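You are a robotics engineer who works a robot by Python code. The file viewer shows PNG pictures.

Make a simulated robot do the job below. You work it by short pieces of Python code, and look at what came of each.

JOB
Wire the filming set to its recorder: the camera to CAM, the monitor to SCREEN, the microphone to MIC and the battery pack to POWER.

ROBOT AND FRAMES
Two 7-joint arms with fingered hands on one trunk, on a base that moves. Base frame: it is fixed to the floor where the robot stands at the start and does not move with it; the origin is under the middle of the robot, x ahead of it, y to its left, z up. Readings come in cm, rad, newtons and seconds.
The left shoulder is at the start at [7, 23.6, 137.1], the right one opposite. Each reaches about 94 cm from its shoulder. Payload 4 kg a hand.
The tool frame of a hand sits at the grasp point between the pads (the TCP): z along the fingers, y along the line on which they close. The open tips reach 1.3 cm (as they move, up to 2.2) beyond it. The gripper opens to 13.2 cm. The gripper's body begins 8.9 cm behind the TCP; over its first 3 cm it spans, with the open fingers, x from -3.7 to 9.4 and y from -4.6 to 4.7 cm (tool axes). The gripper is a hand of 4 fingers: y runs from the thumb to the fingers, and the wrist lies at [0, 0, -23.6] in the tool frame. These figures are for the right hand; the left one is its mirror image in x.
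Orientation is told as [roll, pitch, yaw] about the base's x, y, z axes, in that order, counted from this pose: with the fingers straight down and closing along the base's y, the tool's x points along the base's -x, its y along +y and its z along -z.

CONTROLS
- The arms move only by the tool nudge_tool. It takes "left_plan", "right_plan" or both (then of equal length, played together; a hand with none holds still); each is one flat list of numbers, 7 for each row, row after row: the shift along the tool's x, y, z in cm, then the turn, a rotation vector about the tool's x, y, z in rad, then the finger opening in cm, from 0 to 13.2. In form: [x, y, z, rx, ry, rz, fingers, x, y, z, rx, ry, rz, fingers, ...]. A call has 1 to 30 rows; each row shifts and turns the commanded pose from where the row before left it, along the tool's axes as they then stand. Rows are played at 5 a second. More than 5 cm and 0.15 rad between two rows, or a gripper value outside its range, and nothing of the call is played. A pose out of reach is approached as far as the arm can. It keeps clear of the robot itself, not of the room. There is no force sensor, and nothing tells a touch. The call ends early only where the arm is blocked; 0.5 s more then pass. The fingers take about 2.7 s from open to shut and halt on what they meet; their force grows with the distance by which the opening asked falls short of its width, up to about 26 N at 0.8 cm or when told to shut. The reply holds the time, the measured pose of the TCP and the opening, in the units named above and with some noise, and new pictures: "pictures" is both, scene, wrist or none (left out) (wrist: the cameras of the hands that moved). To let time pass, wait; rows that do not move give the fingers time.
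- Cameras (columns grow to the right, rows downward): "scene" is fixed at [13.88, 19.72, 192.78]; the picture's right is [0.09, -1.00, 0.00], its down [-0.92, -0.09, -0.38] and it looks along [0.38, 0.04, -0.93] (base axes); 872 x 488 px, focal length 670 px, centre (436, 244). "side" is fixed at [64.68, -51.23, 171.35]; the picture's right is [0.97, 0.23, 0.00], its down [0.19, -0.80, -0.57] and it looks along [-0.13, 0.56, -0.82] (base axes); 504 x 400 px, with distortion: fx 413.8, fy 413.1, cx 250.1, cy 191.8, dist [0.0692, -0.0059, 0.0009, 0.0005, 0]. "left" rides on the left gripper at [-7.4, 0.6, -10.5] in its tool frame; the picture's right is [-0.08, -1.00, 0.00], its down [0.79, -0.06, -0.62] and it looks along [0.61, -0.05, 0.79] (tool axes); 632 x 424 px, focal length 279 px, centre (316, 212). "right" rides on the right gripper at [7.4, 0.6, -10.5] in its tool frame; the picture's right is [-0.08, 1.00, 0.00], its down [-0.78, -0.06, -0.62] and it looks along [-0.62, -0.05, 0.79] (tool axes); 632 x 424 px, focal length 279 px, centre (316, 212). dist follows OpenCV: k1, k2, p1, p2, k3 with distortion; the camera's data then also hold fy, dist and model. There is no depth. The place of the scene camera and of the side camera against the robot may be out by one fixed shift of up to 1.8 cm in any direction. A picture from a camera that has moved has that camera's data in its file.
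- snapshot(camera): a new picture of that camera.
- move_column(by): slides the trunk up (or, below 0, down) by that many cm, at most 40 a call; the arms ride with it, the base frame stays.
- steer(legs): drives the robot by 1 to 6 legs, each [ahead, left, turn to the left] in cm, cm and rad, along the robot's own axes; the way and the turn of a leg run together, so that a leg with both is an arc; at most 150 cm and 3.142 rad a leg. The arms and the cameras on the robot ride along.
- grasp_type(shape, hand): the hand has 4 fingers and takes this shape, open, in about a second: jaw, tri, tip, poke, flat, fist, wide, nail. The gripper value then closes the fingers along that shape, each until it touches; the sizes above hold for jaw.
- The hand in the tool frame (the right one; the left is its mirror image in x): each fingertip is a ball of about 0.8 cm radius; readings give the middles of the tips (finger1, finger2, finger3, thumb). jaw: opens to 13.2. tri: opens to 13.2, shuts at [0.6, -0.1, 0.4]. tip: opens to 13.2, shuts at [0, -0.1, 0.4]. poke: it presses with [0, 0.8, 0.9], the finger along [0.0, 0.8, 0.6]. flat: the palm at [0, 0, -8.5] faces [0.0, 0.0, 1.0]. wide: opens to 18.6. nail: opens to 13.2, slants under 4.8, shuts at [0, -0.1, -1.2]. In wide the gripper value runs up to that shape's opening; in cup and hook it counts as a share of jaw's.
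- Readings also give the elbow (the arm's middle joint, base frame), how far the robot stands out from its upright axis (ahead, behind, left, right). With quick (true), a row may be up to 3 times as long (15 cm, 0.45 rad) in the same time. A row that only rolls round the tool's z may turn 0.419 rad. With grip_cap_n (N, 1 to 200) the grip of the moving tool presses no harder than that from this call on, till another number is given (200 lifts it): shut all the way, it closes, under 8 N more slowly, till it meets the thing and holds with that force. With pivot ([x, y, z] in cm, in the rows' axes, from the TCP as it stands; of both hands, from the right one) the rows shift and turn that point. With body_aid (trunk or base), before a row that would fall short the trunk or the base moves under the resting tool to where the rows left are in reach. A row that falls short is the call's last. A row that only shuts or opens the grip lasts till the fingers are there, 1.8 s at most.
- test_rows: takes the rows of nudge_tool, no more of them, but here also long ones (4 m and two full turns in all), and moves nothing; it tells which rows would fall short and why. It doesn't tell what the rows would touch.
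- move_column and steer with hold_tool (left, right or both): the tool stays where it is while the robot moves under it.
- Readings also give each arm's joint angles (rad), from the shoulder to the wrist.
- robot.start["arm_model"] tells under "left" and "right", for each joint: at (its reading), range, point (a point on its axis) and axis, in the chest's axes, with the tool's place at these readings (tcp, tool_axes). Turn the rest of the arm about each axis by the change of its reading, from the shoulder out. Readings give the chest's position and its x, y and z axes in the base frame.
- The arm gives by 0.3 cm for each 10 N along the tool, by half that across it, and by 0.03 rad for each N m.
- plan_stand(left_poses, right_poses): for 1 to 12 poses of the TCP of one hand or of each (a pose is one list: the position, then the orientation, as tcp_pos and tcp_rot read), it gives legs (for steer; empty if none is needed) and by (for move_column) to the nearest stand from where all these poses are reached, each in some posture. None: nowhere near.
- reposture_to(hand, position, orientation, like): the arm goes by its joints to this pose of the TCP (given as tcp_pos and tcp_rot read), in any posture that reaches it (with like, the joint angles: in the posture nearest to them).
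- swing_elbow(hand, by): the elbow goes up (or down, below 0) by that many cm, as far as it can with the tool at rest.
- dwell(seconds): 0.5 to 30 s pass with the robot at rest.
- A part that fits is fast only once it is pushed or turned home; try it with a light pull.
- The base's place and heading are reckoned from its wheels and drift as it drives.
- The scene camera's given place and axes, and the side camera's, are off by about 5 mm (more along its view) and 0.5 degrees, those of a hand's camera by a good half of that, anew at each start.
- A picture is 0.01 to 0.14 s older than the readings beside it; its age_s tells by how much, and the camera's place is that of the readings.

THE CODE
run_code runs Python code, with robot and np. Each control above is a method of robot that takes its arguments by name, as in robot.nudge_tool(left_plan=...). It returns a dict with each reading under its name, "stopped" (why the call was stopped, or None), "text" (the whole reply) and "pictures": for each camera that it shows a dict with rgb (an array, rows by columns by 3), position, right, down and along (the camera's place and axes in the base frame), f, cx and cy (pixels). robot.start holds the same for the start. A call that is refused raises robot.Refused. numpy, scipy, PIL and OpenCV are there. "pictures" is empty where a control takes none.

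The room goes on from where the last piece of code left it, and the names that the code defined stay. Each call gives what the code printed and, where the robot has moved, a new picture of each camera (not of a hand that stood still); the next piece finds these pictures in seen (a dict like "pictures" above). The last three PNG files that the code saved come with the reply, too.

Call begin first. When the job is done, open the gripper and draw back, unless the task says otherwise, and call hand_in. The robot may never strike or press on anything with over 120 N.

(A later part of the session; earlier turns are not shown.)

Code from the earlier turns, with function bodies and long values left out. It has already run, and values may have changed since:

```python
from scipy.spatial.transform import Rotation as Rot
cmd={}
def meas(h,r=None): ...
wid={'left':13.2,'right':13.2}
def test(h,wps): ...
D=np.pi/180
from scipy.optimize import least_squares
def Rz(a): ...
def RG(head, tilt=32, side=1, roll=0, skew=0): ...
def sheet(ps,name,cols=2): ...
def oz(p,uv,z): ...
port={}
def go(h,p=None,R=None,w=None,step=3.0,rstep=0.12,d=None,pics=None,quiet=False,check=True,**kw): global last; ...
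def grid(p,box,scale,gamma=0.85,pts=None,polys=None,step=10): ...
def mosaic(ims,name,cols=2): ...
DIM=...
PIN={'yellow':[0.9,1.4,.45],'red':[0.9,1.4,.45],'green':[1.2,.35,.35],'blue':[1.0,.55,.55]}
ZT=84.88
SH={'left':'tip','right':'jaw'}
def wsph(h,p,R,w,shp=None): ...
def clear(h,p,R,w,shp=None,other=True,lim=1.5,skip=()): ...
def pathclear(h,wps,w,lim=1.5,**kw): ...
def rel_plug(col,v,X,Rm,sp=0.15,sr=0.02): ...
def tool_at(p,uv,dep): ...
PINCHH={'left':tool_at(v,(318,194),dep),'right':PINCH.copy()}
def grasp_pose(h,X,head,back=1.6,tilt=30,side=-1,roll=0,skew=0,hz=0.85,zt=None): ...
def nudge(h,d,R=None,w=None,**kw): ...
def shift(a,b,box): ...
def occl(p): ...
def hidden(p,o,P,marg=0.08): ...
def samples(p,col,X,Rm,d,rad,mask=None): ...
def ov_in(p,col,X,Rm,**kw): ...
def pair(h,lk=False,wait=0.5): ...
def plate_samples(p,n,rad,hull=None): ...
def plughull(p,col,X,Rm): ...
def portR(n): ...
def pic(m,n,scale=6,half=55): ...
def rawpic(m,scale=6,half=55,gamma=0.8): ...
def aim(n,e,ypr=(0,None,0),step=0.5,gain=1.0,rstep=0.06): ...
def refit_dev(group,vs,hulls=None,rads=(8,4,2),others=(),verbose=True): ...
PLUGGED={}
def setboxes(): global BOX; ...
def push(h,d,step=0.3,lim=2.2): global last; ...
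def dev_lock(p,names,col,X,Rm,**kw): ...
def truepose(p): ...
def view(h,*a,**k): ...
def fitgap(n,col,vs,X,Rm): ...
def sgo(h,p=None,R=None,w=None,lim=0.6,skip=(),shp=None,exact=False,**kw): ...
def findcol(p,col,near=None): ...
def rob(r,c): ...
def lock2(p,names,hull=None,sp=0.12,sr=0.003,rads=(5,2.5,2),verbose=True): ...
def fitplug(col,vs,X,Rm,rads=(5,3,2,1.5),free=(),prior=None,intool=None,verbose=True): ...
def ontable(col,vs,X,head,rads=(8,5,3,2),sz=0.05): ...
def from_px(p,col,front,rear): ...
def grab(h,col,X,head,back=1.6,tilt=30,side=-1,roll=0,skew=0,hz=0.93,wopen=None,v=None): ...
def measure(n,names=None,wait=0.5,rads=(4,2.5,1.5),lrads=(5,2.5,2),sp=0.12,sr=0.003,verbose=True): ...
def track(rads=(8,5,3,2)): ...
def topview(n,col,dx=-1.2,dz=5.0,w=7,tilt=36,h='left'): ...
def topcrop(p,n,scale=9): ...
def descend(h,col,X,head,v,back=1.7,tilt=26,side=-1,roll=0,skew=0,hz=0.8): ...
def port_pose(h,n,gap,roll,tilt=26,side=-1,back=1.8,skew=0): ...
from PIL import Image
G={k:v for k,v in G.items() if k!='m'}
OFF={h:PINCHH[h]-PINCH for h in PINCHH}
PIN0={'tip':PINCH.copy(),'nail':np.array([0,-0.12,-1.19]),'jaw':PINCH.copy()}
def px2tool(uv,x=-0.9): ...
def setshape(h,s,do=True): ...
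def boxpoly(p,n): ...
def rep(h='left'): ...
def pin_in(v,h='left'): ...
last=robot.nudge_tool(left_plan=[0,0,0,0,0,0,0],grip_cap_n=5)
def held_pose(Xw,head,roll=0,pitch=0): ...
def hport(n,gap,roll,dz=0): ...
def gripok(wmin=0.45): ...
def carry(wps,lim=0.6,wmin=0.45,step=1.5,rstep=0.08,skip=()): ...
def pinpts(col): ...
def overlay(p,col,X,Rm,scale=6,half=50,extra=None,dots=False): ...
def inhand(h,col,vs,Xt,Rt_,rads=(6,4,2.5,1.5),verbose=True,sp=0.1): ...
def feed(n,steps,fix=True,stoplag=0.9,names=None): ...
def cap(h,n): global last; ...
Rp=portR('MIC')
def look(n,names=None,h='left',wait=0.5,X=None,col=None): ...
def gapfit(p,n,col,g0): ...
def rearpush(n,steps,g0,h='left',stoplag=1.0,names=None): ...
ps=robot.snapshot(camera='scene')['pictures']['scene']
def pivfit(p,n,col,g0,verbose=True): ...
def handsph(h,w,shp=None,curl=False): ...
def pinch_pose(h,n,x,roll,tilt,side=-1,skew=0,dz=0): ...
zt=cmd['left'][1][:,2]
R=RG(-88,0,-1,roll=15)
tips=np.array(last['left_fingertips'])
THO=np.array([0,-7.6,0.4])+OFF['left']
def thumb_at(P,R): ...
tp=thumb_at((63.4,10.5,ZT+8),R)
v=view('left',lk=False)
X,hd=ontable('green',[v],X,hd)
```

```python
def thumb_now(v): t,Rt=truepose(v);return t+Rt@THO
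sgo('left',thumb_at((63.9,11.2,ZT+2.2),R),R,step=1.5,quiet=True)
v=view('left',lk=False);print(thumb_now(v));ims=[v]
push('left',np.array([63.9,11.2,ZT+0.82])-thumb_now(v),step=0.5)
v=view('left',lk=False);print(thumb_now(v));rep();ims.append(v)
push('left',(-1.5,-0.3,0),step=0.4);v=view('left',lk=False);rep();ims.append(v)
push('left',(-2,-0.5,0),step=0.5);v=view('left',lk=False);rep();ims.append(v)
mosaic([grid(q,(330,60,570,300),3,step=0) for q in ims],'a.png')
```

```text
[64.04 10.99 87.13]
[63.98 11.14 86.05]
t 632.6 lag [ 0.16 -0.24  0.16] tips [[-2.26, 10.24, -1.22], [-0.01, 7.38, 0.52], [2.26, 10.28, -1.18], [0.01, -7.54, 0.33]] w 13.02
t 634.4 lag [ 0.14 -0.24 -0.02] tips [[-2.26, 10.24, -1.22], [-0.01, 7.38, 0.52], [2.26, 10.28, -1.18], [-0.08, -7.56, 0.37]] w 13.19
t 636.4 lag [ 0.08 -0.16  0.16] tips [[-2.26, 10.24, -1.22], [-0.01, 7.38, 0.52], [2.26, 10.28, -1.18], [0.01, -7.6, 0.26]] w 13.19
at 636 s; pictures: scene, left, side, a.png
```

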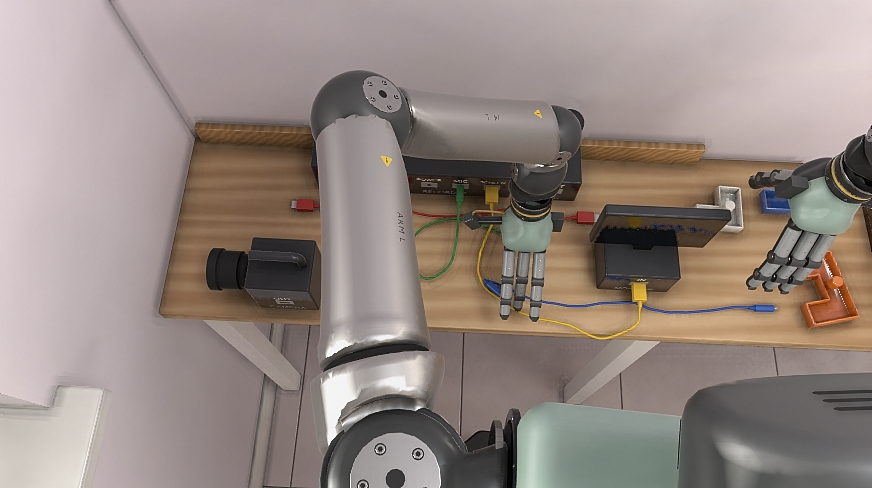

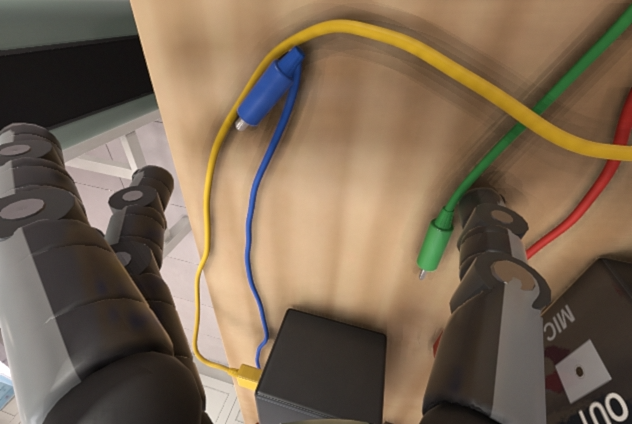

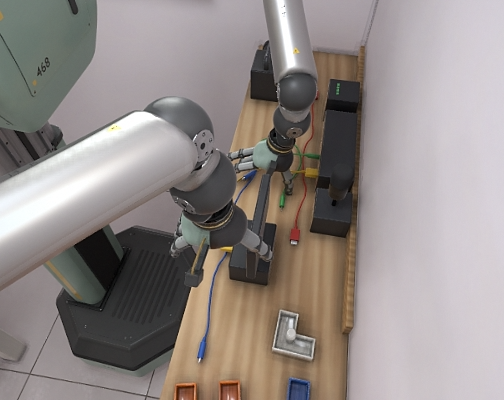

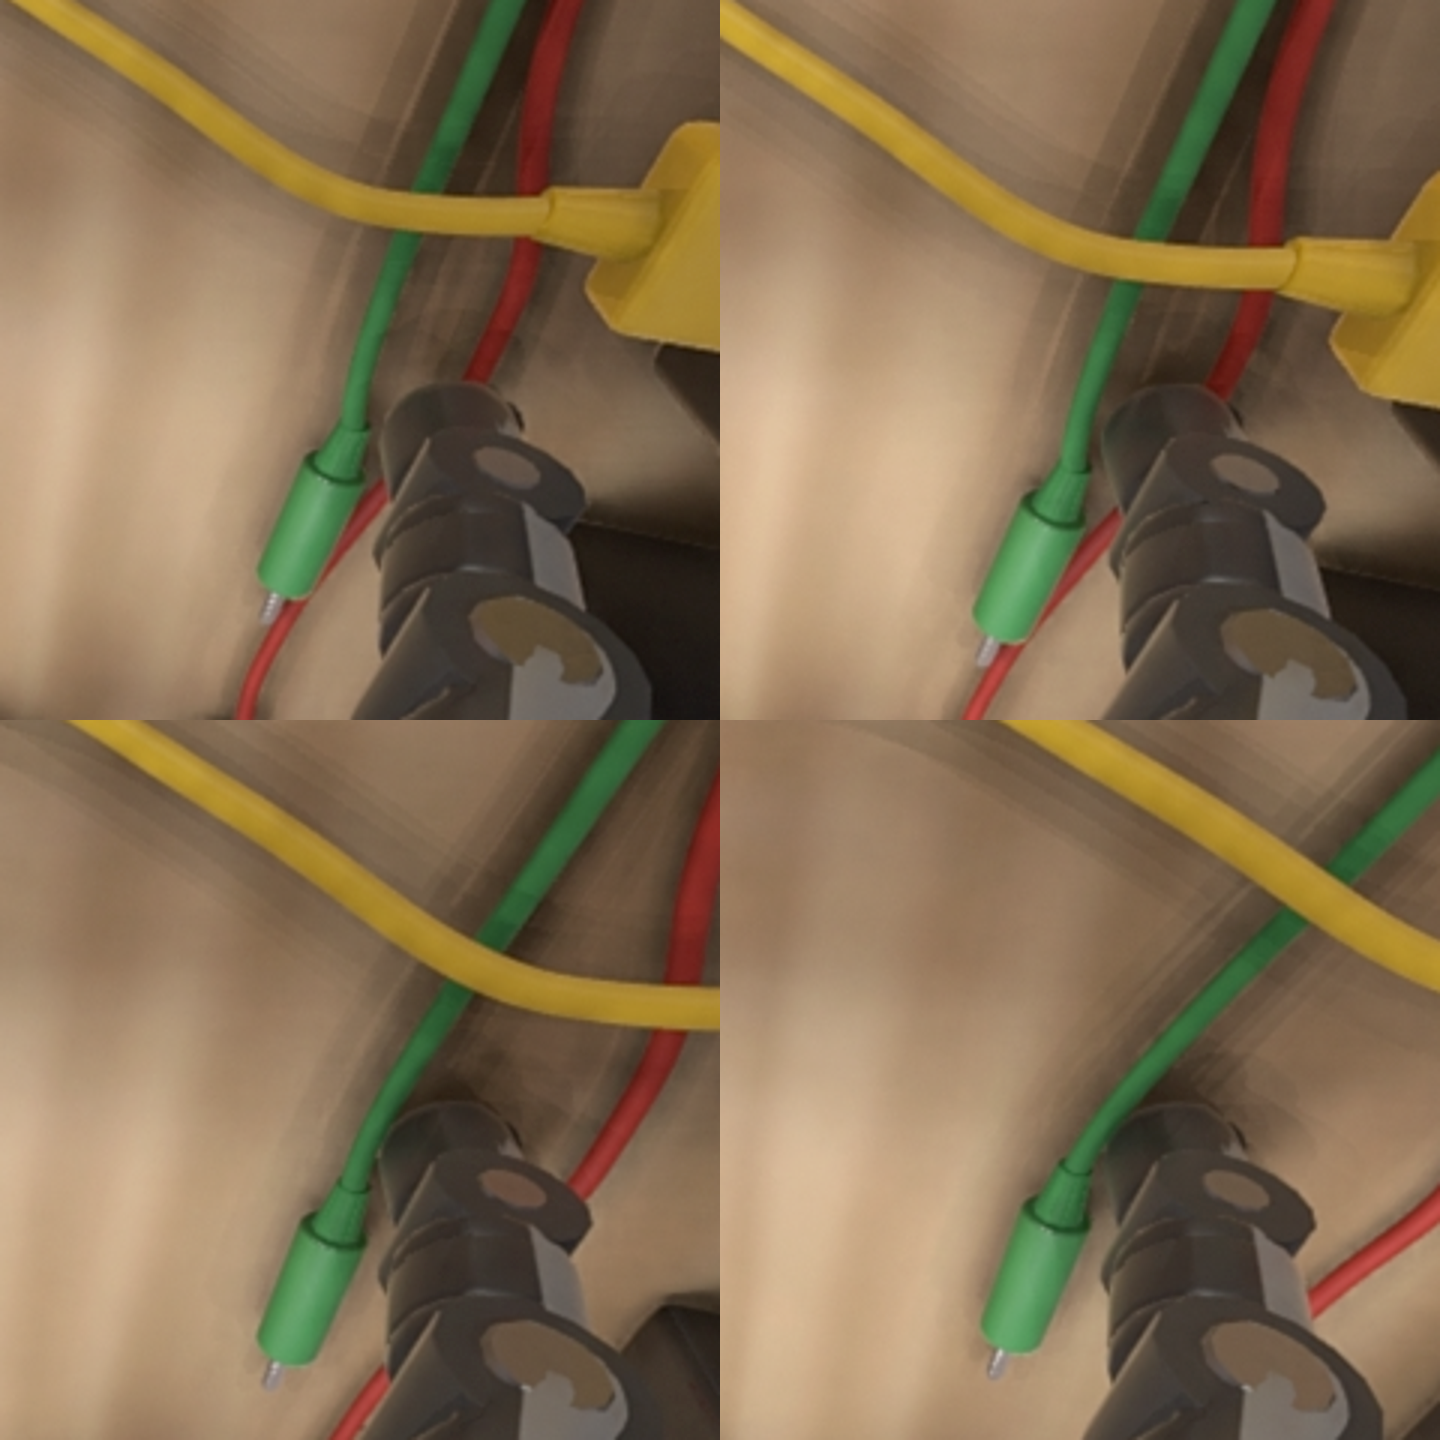

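```python
push('left',(-3,-0.6,0),step=0.5);v=view('left',lk=False);rep();ims=[v]
push('left',(0.8,0,0.3),step=0.4);v=view('left',lk=False,wait=1.5);ims.append(v)
go('left',d=(0,0,4),step=1.5,quiet=True);v=view('left',lk=False,wait=2);ims.append(v)
v=view('left',lk=False,wait=3);ims.append(v)
sheet(ims,'a.png')
```

```text
t 639.4 lag [ 0.09 -0.04  0.09] tips [[-2.26, 10.24, -1.22], [-0.01, 7.38, 0.52], [2.26, 10.28, -1.18], [-0.07, -7.63, 0.26]] w 13.16
at 648 s; pictures: scene, left, side, a.png
```

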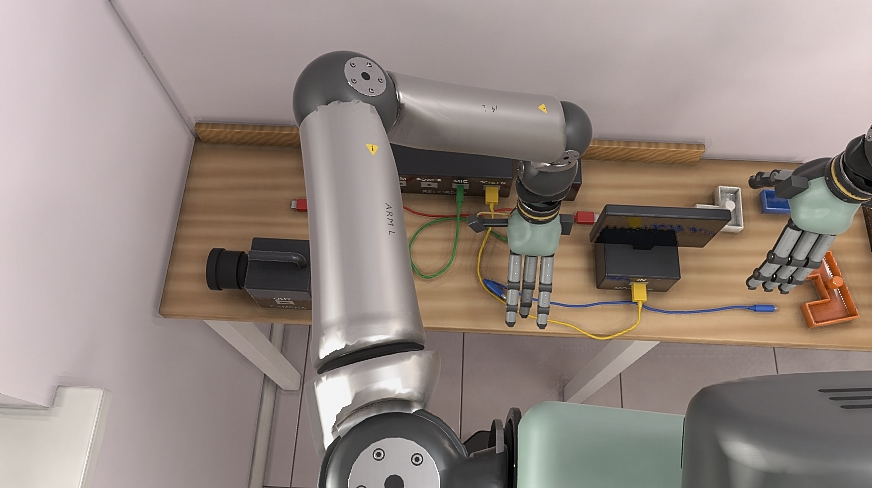

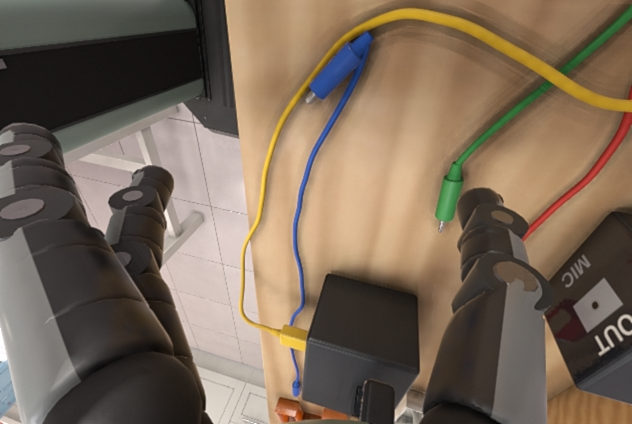

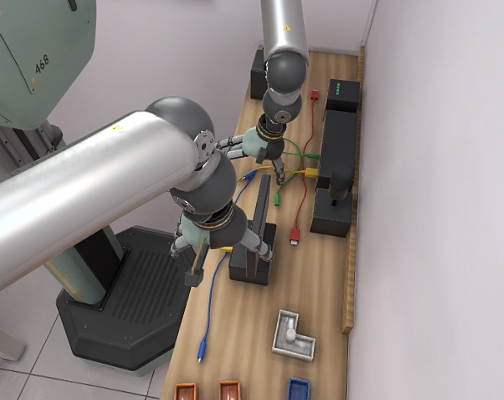

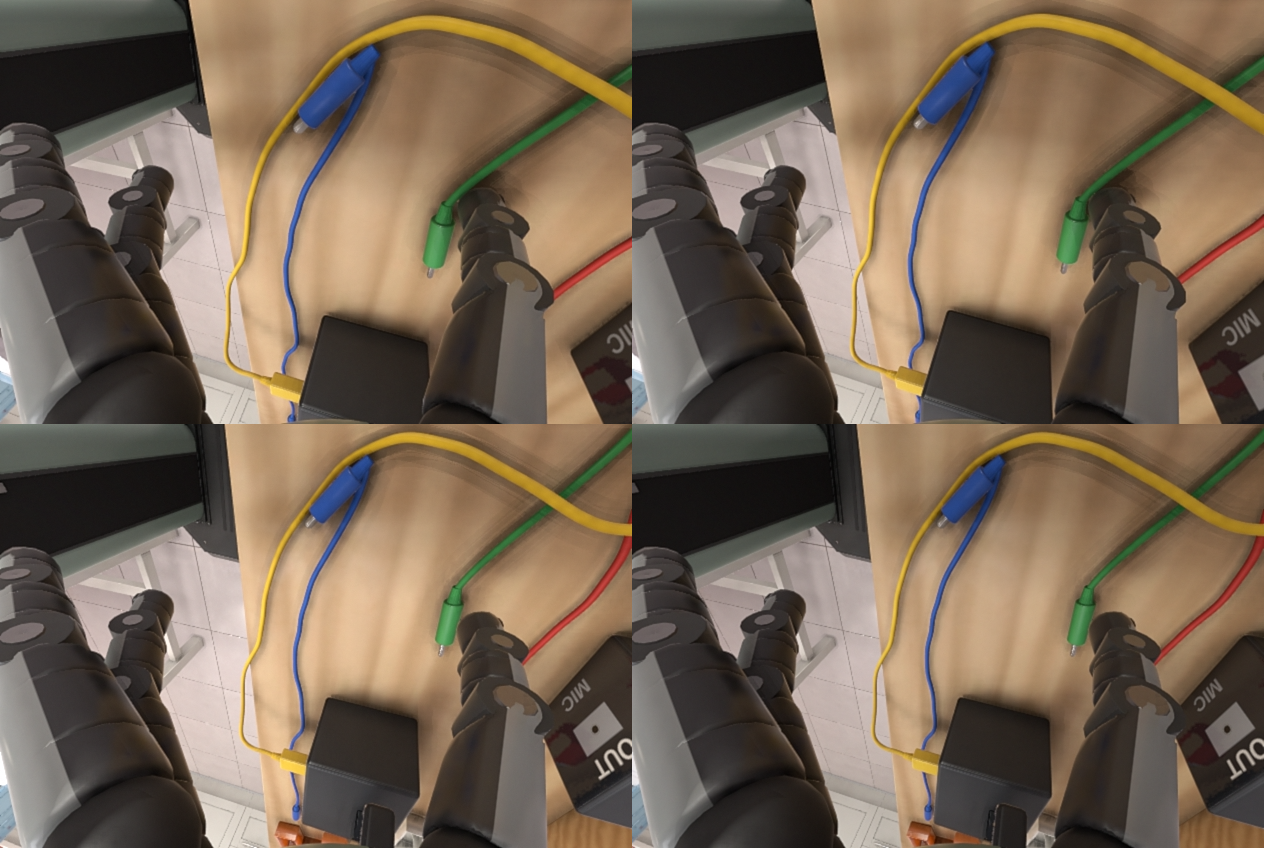

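```python
X,hd=from_px(v,'green',(443,219),(453,178));X,hd=ontable('green',[v],X,hd)
SH['left']='nail';PINCHH['left']=PIN0['nail']+OFF['left']
gp,gR=grasp_pose('left',X,hd,1.9,0,-1,hz=0.85);print(gp,clear('left',gp,gR,2.2))
print('blue/yellow near spare tips:',gp+gR@[-2.3,10.2,-1.1],gp+gR@[2.3,10.2,-1.1])
for tilt in (0,8,18):
  for roll in (0,15,25,35,42):
    print(tilt,roll,[clear('left',*pinch_pose('left','mic',x,roll,tilt),0.8,shp='curl',lim=1.0) for x in (-4.6,-1.7)])
SH['left']='tip';PINCHH['left']=PIN0['tip']+OFF['left']
```

```text
green X [58.62  5.74 85.49] ypr [-79.33   0.03   0.  ] n [71] med|r| 0.13 
[58.25  7.52 84.62] [(-0.06, 'table', 'f2'), (-0.04, 'table', 'f1'), (-0.04, 'table', 'f3'), (0.06, 'table', 'th'), (1.34, 'screen', 'wrist'), (1.36, 'mic', 'th')]
blue/yellow near spare tips: [47.8   7.89 85.72] [48.66  3.37 85.72]
0 0 [[(-0.3, 'michead', 'wrist'), (0.41, 'mon', 'f1')], [(-3.2, 'michead', 'wrist'), (-0.2, 'michead', 'palm'), (0.63, 'mic', 'th'), (0.67, 'michead', 'f3'), (0.74, 'mic', 'f2')]]
0 15 [[(0.08, 'michead', 'wrist'), (0.42, 'mon', 'f1')], [(-0.8, 'michead', 'wrist'), (-0.2, 'michead', 'palm'), (0.3, 'michead', 'f3'), (0.64, 'mic', 'th'), (0.68, 'mic', 'f2'), (0.83, 'rec', 'th')]]
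0 25 [[(0.42, 'mon', 'f1')], [(-0.2, 'michead', 'palm'), (0.3, 'michead', 'f3'), (0.64, 'mic', 'th'), (0.69, 'mic', 'f2'), (0.77, 'rec', 'th')]]
0 35 [[(0.42, 'mon', 'f1')], [(0.22, 'michead', 'palm'), (0.3, 'michead', 'f3'), (0.64, 'mic', 'th'), (0.74, 'mic', 'f2'), (0.81, 'rec', 'th')]]
0 42 [[(0.78, 'mon', 'f1'), (0.88, 'table', 'th')], [(0.08, 'rec', 'palm'), (0.32, 'michead', 'f3'), (0.63, 'mic', 'th'), (0.66, 'rec', 'th'), (0.76, 'mic', 'f2'), (0.88, 'table', 'th'), (0.99, 'michead', 'palm')]]
8 0 [[(0.19, 'mon', 'f1'), (0.43, 'screen', 'palm'), (0.74, 'screen', 'wrist')], [(-1.37, 'michead', 'wrist'), (0.78, 'mic', 'th'), (0.84, 'mic', 'f2')]]
8 15 [[(0.38, 'mon', 'f1')], [(-0.51, 'michead', 'wrist'), (0.78, 'mic', 'th'), (0.84, 'mic', 'f2')]]
8 25 [[(0.5, 'mon', 'f1')], [(0.78, 'mic', 'th'), (0.84, 'mic', 'f2')]]
8 35 [[(0.63, 'mon', 'f1')], [(0.78, 'mic', 'th'), (0.84, 'mic', 'f2')]]
8 42 [[(0.85, 'mon', 'f1'), (0.86, 'table', 'th')], [(0.53, 'rec', 'palm'), (0.78, 'mic', 'th'), (0.84, 'mic', 'f2'), (0.86, 'table', 'th'), (0.96, 'michead', 'f3')]]
18 0 [[(-0.64, 'screen', 'palm'), (-0.44, 'screen', 'wrist'), (-0.06, 'mon', 'f1'), (0.11, 'screen', 'f1'), (0.74, 'table', 'f1')], [(0.38, 'screen', 'wrist'), (0.74, 'table', 'f1'), (0.83, 'mic', 'th'), (0.87, 'mic', 'f2')]]
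18 15 [[(0.23, 'mon', 'f1'), (0.69, 'screen', 'f1')], [(0.83, 'mic', 'th'), (0.87, 'mic', 'f2')]]
18 25 [[(0.45, 'mon', 'f1'), (0.99, 'screen', 'f1')], [(0.83, 'mic', 'th'), (0.87, 'mic', 'f2')]]
18 35 [[(0.79, 'mon', 'f1')], [(0.83, 'mic', 'th'), (0.87, 'mic', 'f2')]]
18 42 [[(0.78, 'table', 'th')], [(0.78, 'table', 'th'), (0.83, 'mic', 'th'), (0.87, 'mic', 'f2')]]
at 648 s; pictures: none, as the robot has not moved
```

```python
go('left',d=(0,0,3),quiet=True)
R=RG(hd,10,-1);sgo('left',(56,8.5,95),R,w=13.2,quiet=True)
setshape('left','nail');go('left',w=2.2,quiet=True)
def nailgrab(col,X,hd,tilt=10,back=1.9,h='left',side=-1,hover=2.5,roll=0,wo=2.2):
    gp,gR=grasp_pose(h,X,hd,back,tilt,side,roll,hz=0.85)
    sgo(h,gp+[0,0,hover+2],gR,w=wo,quiet=True);sgo(h,gp+[0,0,hover],gR,w=wo,step=1.5,quiet=True)
    v=view(h,lk=False);X,hd=ontable(col,[v],X,hd)
    v1,e,h1=descend(h,col,X,hd,v,back=back,tilt=tilt,side=side,roll=roll,hz=1.15);rep(h);ims=[grid(v1,(230,130,410,290),4)]
    l0=(meas(h)[0]-cmd[h][0])[2]
    for k in range(5):
        push(h,Rz(h1)@[0,-e[1]*0.7,-0.2]);v2=view(h,lk=False);t,Rt=truepose(v2);X,h1=ontable(col,[v2],X,h1,rads=(5,3,2))
        e=Rz(h1).T@(t+Rt@PINCHH[h]-X);print('pinch in plug',e);rep(h)
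        if (meas(h)[0]-cmd[h][0])[2]-min(l0,0.1)>0.27: break
    G.update(h=h,col=col,X=Rt.T@(X-t),R=Rt.T@Rz(h1),back=back,ref=None);ims.append(grid(v2,(230,130,410,290),4))
    return ims,X,h1
ims,X,hd=nailgrab('green',X,hd);mosaic(ims,'a.png')
```

```text
nail 13.15 [[-2.26, 10.24, -1.22], [-0.01, 7.38, 0.52], [2.26, 10.28, -1.18], [0.02, -7.52, 0.33]]
green X [58.71  5.77 85.48] ypr [-79.31   0.28  -0.  ] n [106] med|r| 0.14 
green X [58.65  5.81 85.47] ypr [-79.25   0.14   0.  ] n [110] med|r| 0.15 
pinch in plug [-1.88  0.06  0.53] lag [ 0.11 -0.05  0.1 ]
t 657.8 lag [ 0.11 -0.05  0.1 ] tips [[-2.3, 10.26, -1.13], [0.05, 1.89, -1.09], [2.24, 10.06, -1.05], [0.02, -2.08, -1.23]] w 2.2
green X [58.74  5.75 85.5 ] ypr [-79.27   0.41  -0.  ] n [110] med|r| 0.17 
pinch in plug [-1.92 -0.    0.48]
t 659.0 lag [ 0.1  -0.18  0.28] tips [[-2.37, 10.11, -1.01], [0.05, 1.89, -1.09], [2.24, 10.06, -1.05], [0.03, -2.02, -1.25]] w 2.2
green X [58.6   5.89 85.41] ypr [-79.2    0.35   0.  ] n [111] med|r| 0.17 
pinch in plug [-1.78  0.03  0.27]
t 660.2 lag [ 0.18 -0.2   0.27] tips [[-2.29, 10.34, -1.34], [-0.05, 1.82, -1.13], [2.24, 10.06, -1.05], [0.03, -2.02, -1.25]] w 2.2
green X [58.61  5.89 85.42] ypr [-79.22   0.31   0.  ] n [111] med|r| 0.15 
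pinch in plug [-1.78  0.05  0.3 ]
t 661.4 lag [ 0.15 -0.14  0.7 ] tips [[-2.35, 10.27, -1.37], [0.04, 1.89, -1.09], [2.24, 10.06, -1.05], [0.03, -2.02, -1.25]] w 2.22
at 661 s; pictures: scene, left, side, a.png
```

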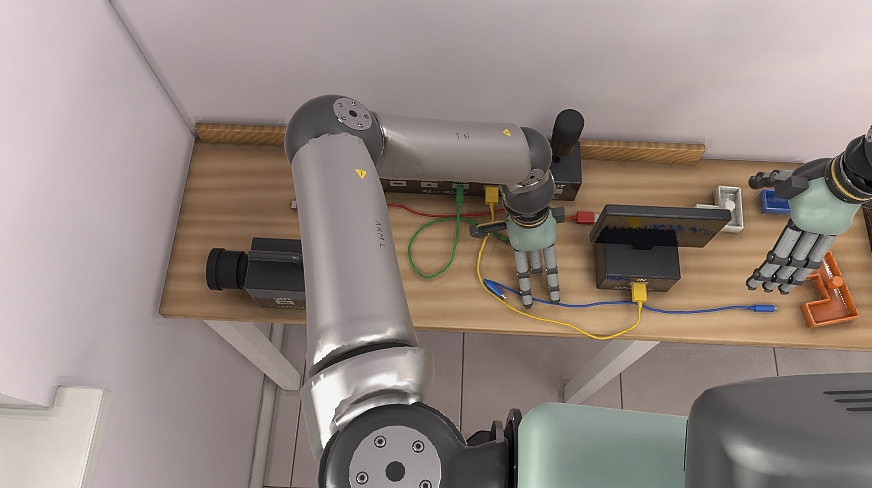

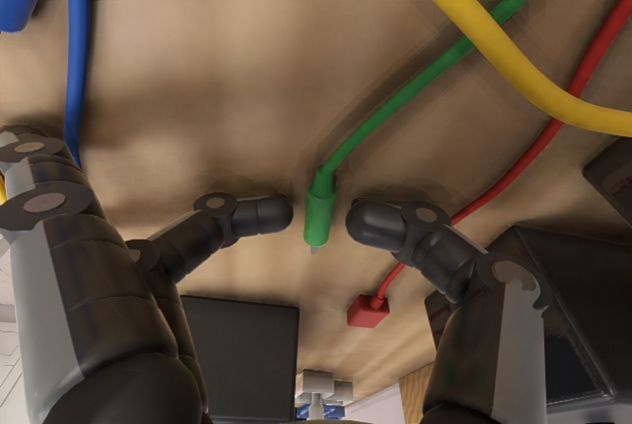

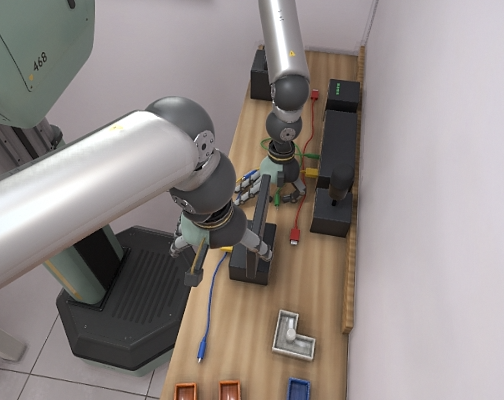

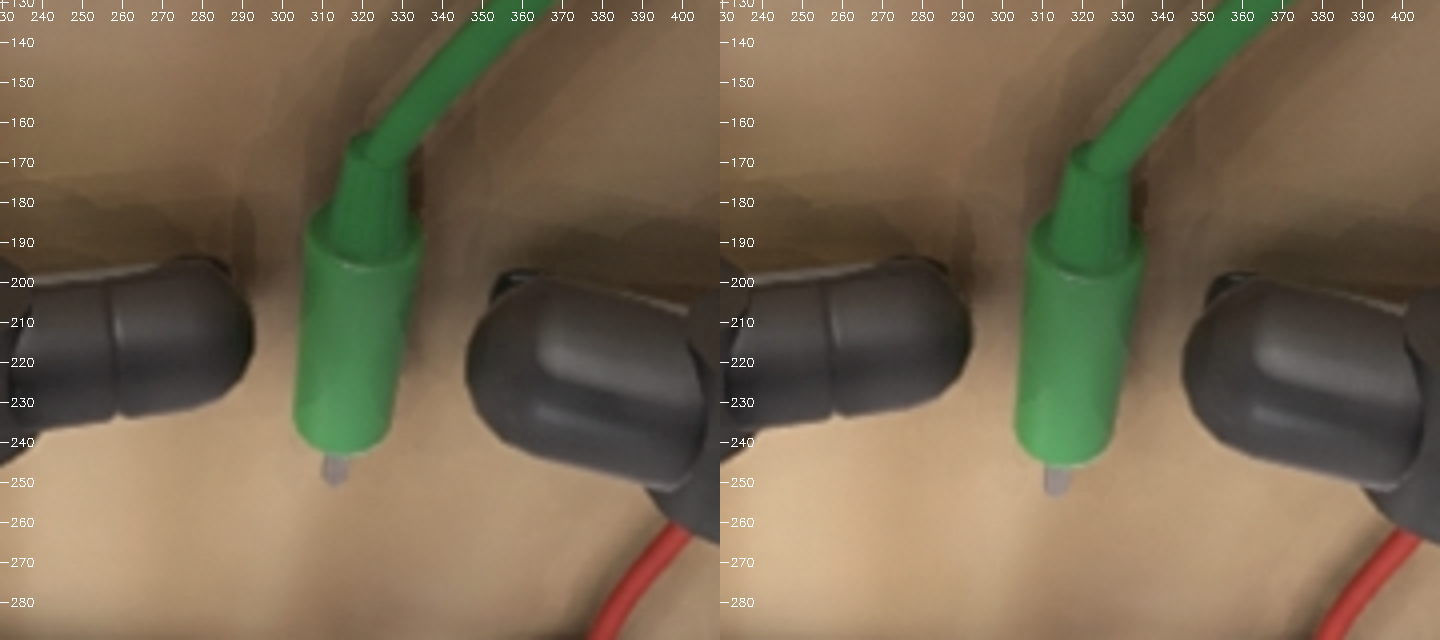

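```python
def nailclose(h='left',capn=5,lift=2.4):
    global last
    last=robot.nudge_tool(**{h+'_plan':[0,0,0,0,0,0,0]},grip_cap_n=capn);wid[h]=0
    v3=view(h,lk=False);rep(h);pin_in(v3,h);ims=[ov_in(v3,G['col'],G['X'],G['R'],scale=5,half=55)]
    push(h,(0,0,lift),step=0.8)
    for wt in (0.5,2):
        v3=view(h,lk=False,wait=wt);rep(h);pin_in(v3,h);ims.append(ov_in(v3,G['col'],G['X'],G['R'],scale=5,half=55))
    return ims
def _inhand0(h,col,vs,Xt,Rt_,rads=(6,4,2.5,1.5),verbose=True,sp=0.1):
    for p in vs: p['hold']=truepose(p) if p['hand']==h else p['st'][h][0]
    def prior(X,Rm):
        c=Rm.T@(PINCHH[h]-X);return np.r_[c[1]/0.15,(c[2]-0.3)/0.4,(c[0]+G.get('back',1.6))/0.4]*3
    X,Rm,_=fitplug(col,vs,Xt,Rt_,rads=rads,prior=prior,intool=h,verbose=False)
    if verbose:
        t,R=vs[0]['hold'];print('tip',t+R@(X+Rm[:,0]*PIN[col][0]),'ypr',Rot.from_matrix(R@Rm).as_euler('ZYX')/D,'pinch in plug',Rm.T@(PINCHH[h]-X),'n',[len(p['ss']) for p in vs])
    return X,Rm
push('left',(0,0,0.12));ims=nailclose();mosaic(ims,'a.png',3)
```

```text
t 663.4 lag [-0.05 -0.05  0.45] tips [[-2.29, 10.19, -1.2], [-0.07, 1.0, -1.24], [2.33, 9.42, -0.57], [-0.03, -1.49, -1.39]] w 0.87
tip [58.63  4.39 85.4 ] ypr [-82.     2.14  -0.83] pinch in plug [-1.75 -0.2   0.16] n [77]
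t 665.1 lag [ 0.14 -0.    0.15] tips [[-2.32, 9.11, -0.39], [-0.09, 0.99, -1.04], [2.35, 9.35, -0.44], [0.03, -1.45, -1.17]] w 0.65
tip [58.87  4.42 87.4 ] ypr [-81.94   0.59   0.05] pinch in plug [-1.89 -0.2   0.41] n [73]
t 667.1 lag [ 0.14 -0.01  0.13] tips [[-2.32, 9.11, -0.39], [-0.09, 0.99, -1.04], [2.35, 9.35, -0.44], [0.03, -1.45, -1.17]] w 0.65
tip [58.87  4.43 87.39] ypr [-81.93   0.74   0.05] pinch in plug [-1.87 -0.2   0.39] n [73]
at 667 s; pictures: scene, left, side, a.png
```

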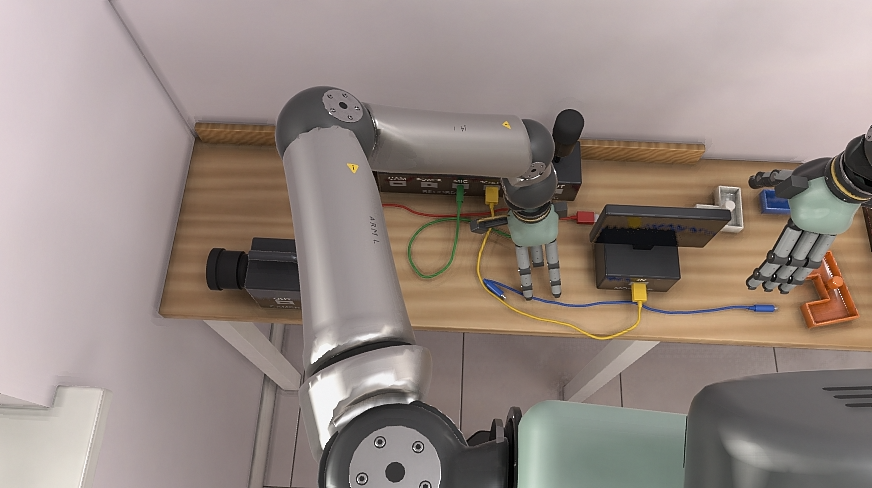

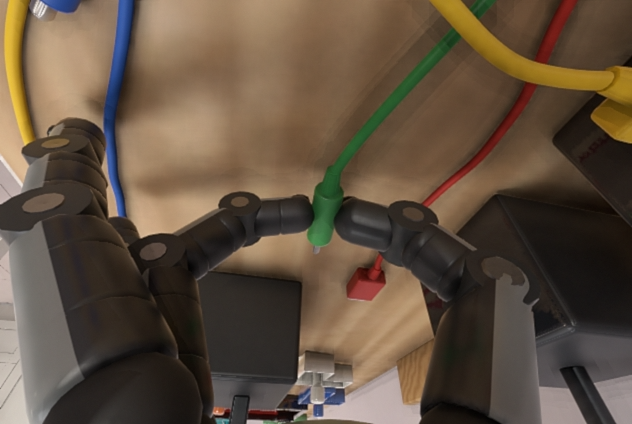

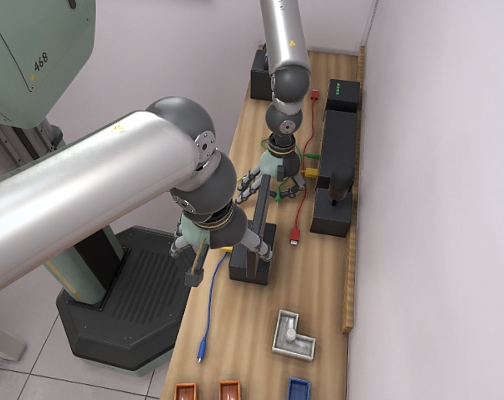

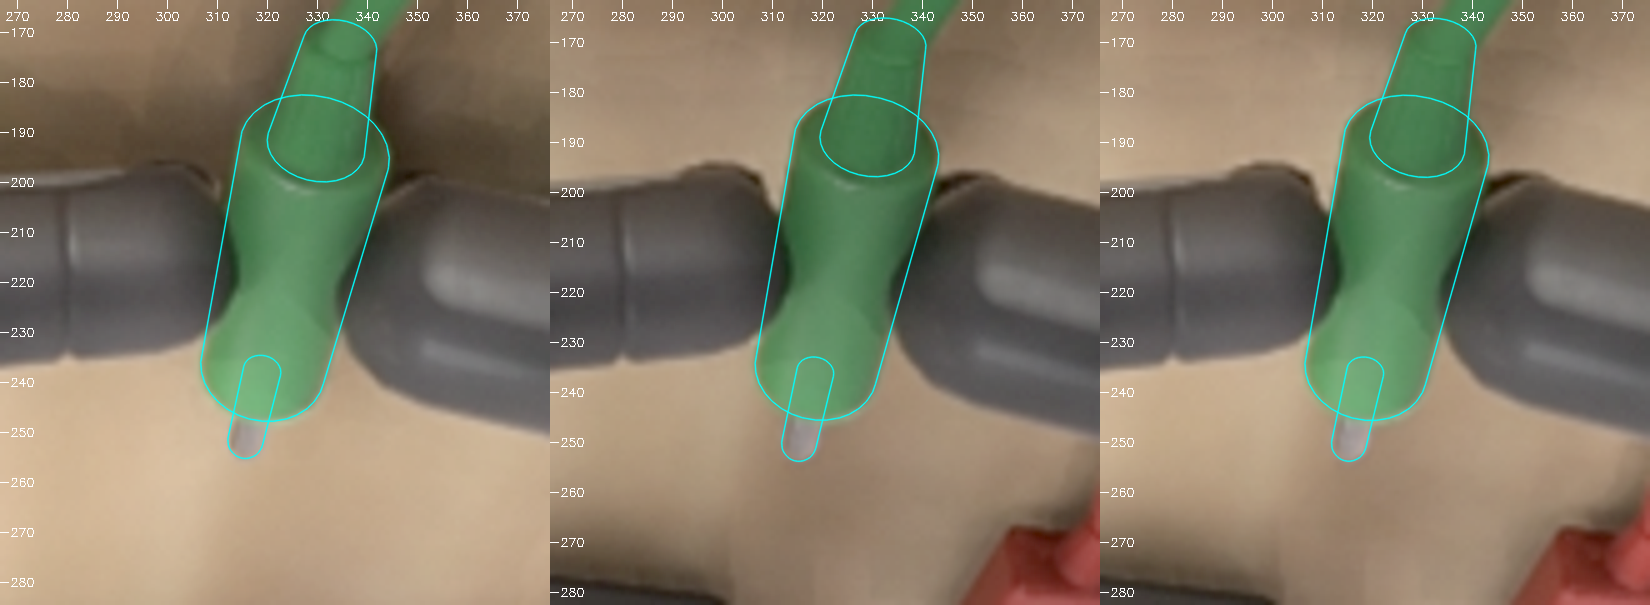

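```python
G['ref']=(G['X'].copy(),G['R'].copy());G['sig']=(0.5,0.04);G['names']=['mic']
best=[]
for a in [(60.5,6.8,89),(61.5,7.2,89),(60,7.5,89)]:
  for b in [(63,6.5,89.3),(63.8,6.3,89.3),(63.3,7.5,89.3)]:
    for r1,r2 in[(5,15),(0,5),(10,25)]:
      wps=[held_pose(a,-55,r1),held_pose(b,-25,r2),hport('mic',2.7,33,0.2)]
      c=[x for x in pathclear('left',wps,0.7,shp='held') if x[1]!='table'];best.append((c[0][0] if c else 9,a,b,r1,r2,c))
best.sort(key=lambda x:-x[0])
for b in best[:3]: print(b)
_,a,b,r1,r2,_=best[0];wps=[held_pose(a,-55,r1),held_pose(b,-25,r2),hport('mic',2.7,33,0.2)]
ps=carry(wps,step=1.0,rstep=0.06,skip=('table',));sheet(ps,'a.png',2)
```

```text
(-0.5, (60.5, 6.8, 89), (63.3, 7.5, 89.3), 5, 15, [(-0.5, 'screen', 'f1'), (-0.24, 'pSCR', 'th'), (-0.07, 'mon', 'f1'), (-0.04, 'screen', 'f3'), (0.31, 'cSCR', 'th')])
(-0.5, (61.5, 7.2, 89), (63.3, 7.5, 89.3), 5, 15, [(-0.5, 'screen', 'f1'), (-0.24, 'pSCR', 'th'), (-0.07, 'mon', 'f1'), (0.28, 'screen', 'f3'), (0.31, 'cSCR', 'th'), (0.88, 'rec', 'th')])
(-0.5, (60, 7.5, 89), (63.3, 7.5, 89.3), 5, 15, [(-0.5, 'screen', 'f1'), (-0.24, 'pSCR', 'th'), (-0.07, 'mon', 'f1'), (0.16, 'screen', 'f3'), (0.31, 'cSCR', 'th')])
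Traceback (most recent call last):
  File "code127", line 11, in <module>
    ps=carry(wps,step=1.0,rstep=0.06,skip=('table',));sheet(ps,'a.png',2)
  File "code100", line 12, in carry
    if c: raise RuntimeError('clearance %s'%c)
          ^^^^^^^^^^^^^^^^^^^^^^^^^^^^^^^^^^^^
RuntimeError: clearance [(-0.5, 'screen', 'f1'), (-0.23, 'pSCR', 'th'), (-0.07, 'mon', 'f1'), (-0.04, 'screen', 'f3'), (0.32, 'cSCR', 'th')]
at 667 s; pictures: none, as the robot has not moved
```

```python
from scipy.optimize import minimize
def mkdist(h,w,shp,skip=('table',),plug=True):
    S_,lab=handsph(h,w,shp)
    if plug:
        L=PIN[G['col']][0];r=DIM[G['col']][1]/2
        S_=np.vstack([S_]+[np.r_[G['X']+G['R'][:,0]*a,q] for a,q in((L-.2,.3),(-r,r),(-2.5,r))])
    B=[(c,hf,Rb) for n,(c,hf,Rb) in BOX.items() if n not in skip]
    C=np.array([b[0] for b in B]);H=np.array([b[1] for b in B]);RB=np.array([b[2] for b in B])
    def f(p,R):
        W=p+S_[:,:3]@R.T;q=np.abs(np.einsum('bnk,bkj->bnj',W[None]-C[:,None],RB))-H[:,None]
        return (np.linalg.norm(np.maximum(q,0),axis=2)+np.minimum(q.max(2),0)-S_[:,3]).min(1)
    return f
def optpath(h,pose,start,mids,end,f,marg=1.3,wl=0.02,ns=5):
    k=len(mids[0]);sc=np.r_[1,1,1,[10]*(k-3)]
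    def res(x):
        P=[np.array(start,float)]+list(x.reshape(-1,k)*sc)+[np.array(end,float)];r=[]
        for a,b in zip(P[:-1],P[1:]):
            for s in np.arange(1,ns+1)/ns: r.append(np.maximum(marg-f(*pose(a+(b-a)*s)),0))
            r.append((b-a)/sc*wl*3)
        return np.concatenate(r)
    s=least_squares(res,(np.array(mids,float)/sc).ravel(),max_nfev=40,diff_step=1e-3)
    return s.x.reshape(-1,k)*sc
f=mkdist('left',0.7,'held',skip=())
pose=lambda q:held_pose(q[:3],q[3],q[4],q[5])
for g in (2.7,2.2):
  for r in (25,33,40): print(g,r,clear('left',*hport('mic',g,r,0.2),0.7,shp='held'))
end=np.r_[port['mic']+portR('mic')@[-2.4,0,0.2],2.5,35,0]
for mids in ([(60.5,7,89,-55,0,0),(63,6.5,89,-25,5,0),(64.5,5,89,-5,20,0)],[(60.5,8,92,-70,0,0),(63,9,93,-40,20,0),(64.5,6,92,-5,35,0)]):
    M=optpath('left',pose,(58.7,5.8,88.4,-82,0,0),mids,end,f);print(M)
    print(pathclear('left',[pose(q) for q in list(M)+[end]],0.7,shp='held'))
```

```text
2.7 25 [(1.18, 'mon', 'f1')]
2.7 33 []
2.7 40 []
2.2 25 []
2.2 33 []
2.2 40 []
[[ 61.48   7.49  88.62 -49.73  -5.11   2.15]
 [ 63.83   8.6   89.01 -11.09  -5.69   5.05]
 [ 63.14   7.98  89.4    9.15   5.91   4.53]]
[(0.79, 'table', 'f1'), (1.17, 'screen', 'f3'), (1.25, 'mon', 'f1'), (1.27, 'mic', 'f3'), (1.27, 'pSCR', 'th'), (1.28, 'cSCR', 'th'), (1.28, 'screen', 'f1')]
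[[ 60.62   8.49  91.01 -56.45  11.13   6.75]
 [ 62.94  10.03  92.18 -30.11  33.2   17.12]
 [ 63.     6.93  91.59  -3.86  36.28  20.79]]
[(0.79, 'table', 'f1'), (1.24, 'rec', 'th'), (1.24, 'screen', 'f3'), (1.25, 'screen', 'f1'), (1.27, 'cSCR', 'th')]
at 667 s; pictures: none, as the robot has not moved
```

```python
M=[(58.7,5.8,88.4,-82,0,0),(61.48,7.49,88.62,-49.7,-5.1,2.1),(63.83,8.6,89.0,-11.1,-5.7,5.0),(63.14,7.98,89.4,9.1,5.9,4.5),end]
ps=carry([pose(q) for q in M],step=1.0,rstep=0.06,skip=('table',));sheet(ps[1:],'a.png',2)
m=measure('mic');mosaic([pic(m,'mic'),rawpic(m)],'b.png')
```

```text
tip [59.13  4.3  88.45] ypr [-82.    -0.06  -0.15] d [-0.   -0.    0.01] n [74]
   w 0.65 t 667.9
tip [62.47  6.2  88.7 ] ypr [-50.13   1.36   5.24] d [ 0. -0. -0.] n [71]
   w 0.65 t 670.3
tip [65.24  8.13 89.16] ypr [-11.2    3.61   5.76] d [-0.04  0.    0.1 ] n [72]
   w 0.65 t 673.1
tip [64.61  7.91 89.49] ypr [ 7.52  2.19 -6.01] d [-0.02 -0.03  0.08] n [74]
   w 0.65 t 675.2
tip [66.16  4.41 88.99] ypr [  1.84   0.29 -35.02] d [-0.01  0.02 -0.03] n [74]
   w 0.65 t 677.6
  lock {'mic': 42} dv [-0.02 -0.11  0.11] [-0.08  0.03  0.  ] med 0.10
t 678.1 tip [-1.05 -0.15  0.27] front [-2.45 -0.13  0.27] ypr [ -0.6   0.3 -35.1] pinch in plug [-1.88 -0.22  0.44] n 71 w 0.65 lag [ 0.04 -0.2   0.22]
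at 678 s; pictures: scene, left, side, a.png, b.png
```

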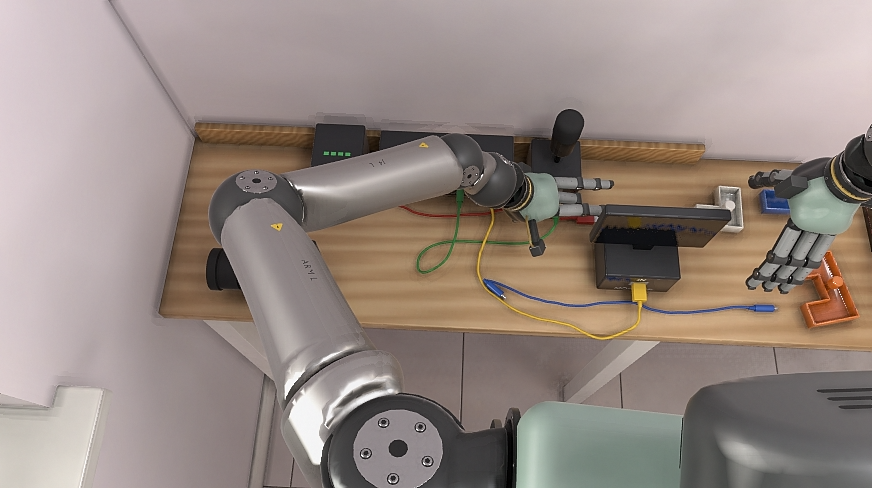

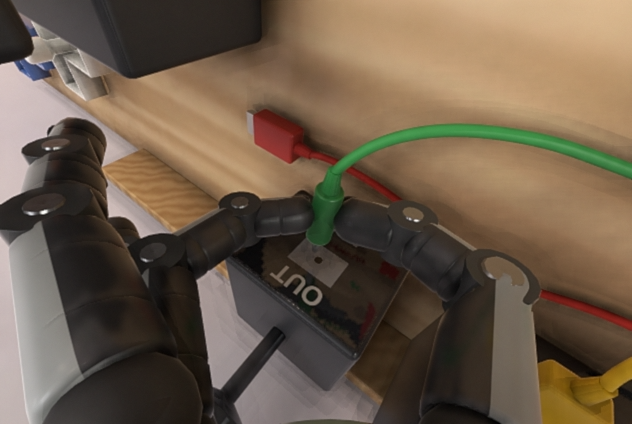

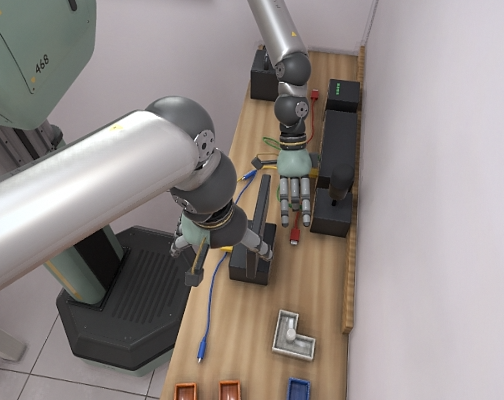

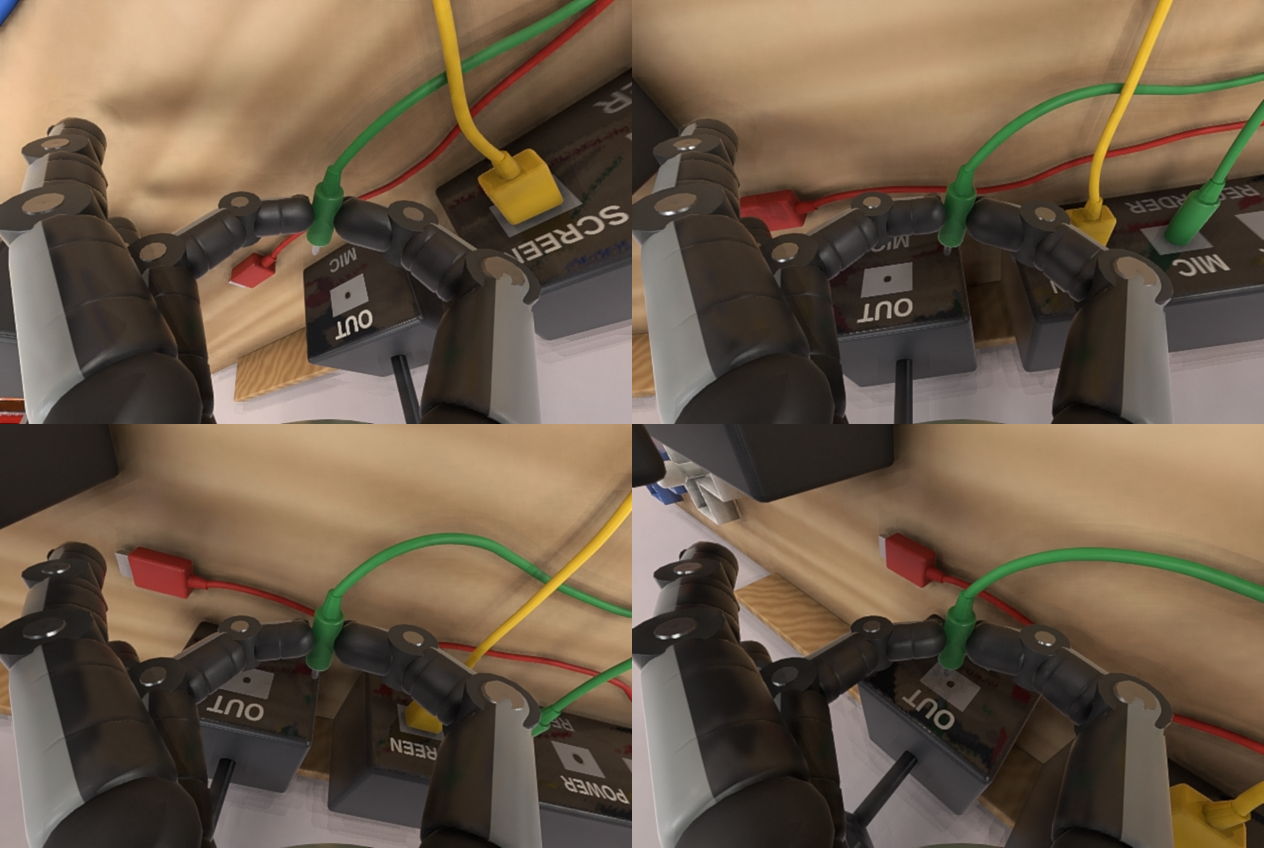

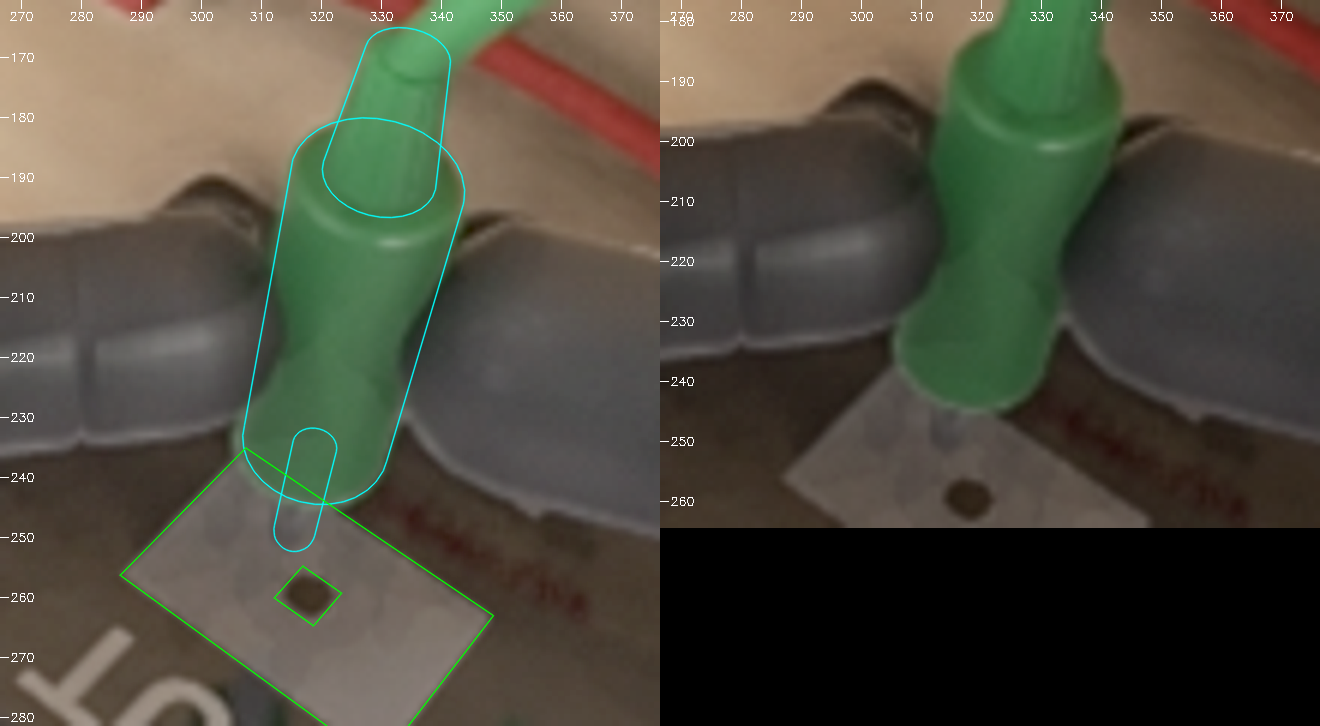

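```python
aim('mic',(-0.5,0.04,-0.03),ypr=(0,0,0));m=measure('mic');i0=pic(m,'mic')
if np.abs(m['e'][1:]-[0.04,-0.03]).max()>0.05:
    push('left',portR('mic')@(np.array([-0.4,0.04,-0.03])-m['e']));m=measure('mic')
mosaic([i0,pic(m,'mic'),grid(m['p'],(285,215,355,285),9,gamma=0.6)],'a.png',3)
```

```text
lock {'mic': 39} dv [-0.11 -0.1   0.03] [-0.07  0.06 -0.01] med 0.06
t 679.3 tip [-0.58  0.03 -0.05] front [-1.98  0.03 -0.04] ypr [  0.1   0.3 -35.1] pinch in plug [-1.87 -0.21  0.41] n 72 w 0.65 lag [ 0.12 -0.04  0.03]
at 679 s; pictures: scene, left, side, a.png
```

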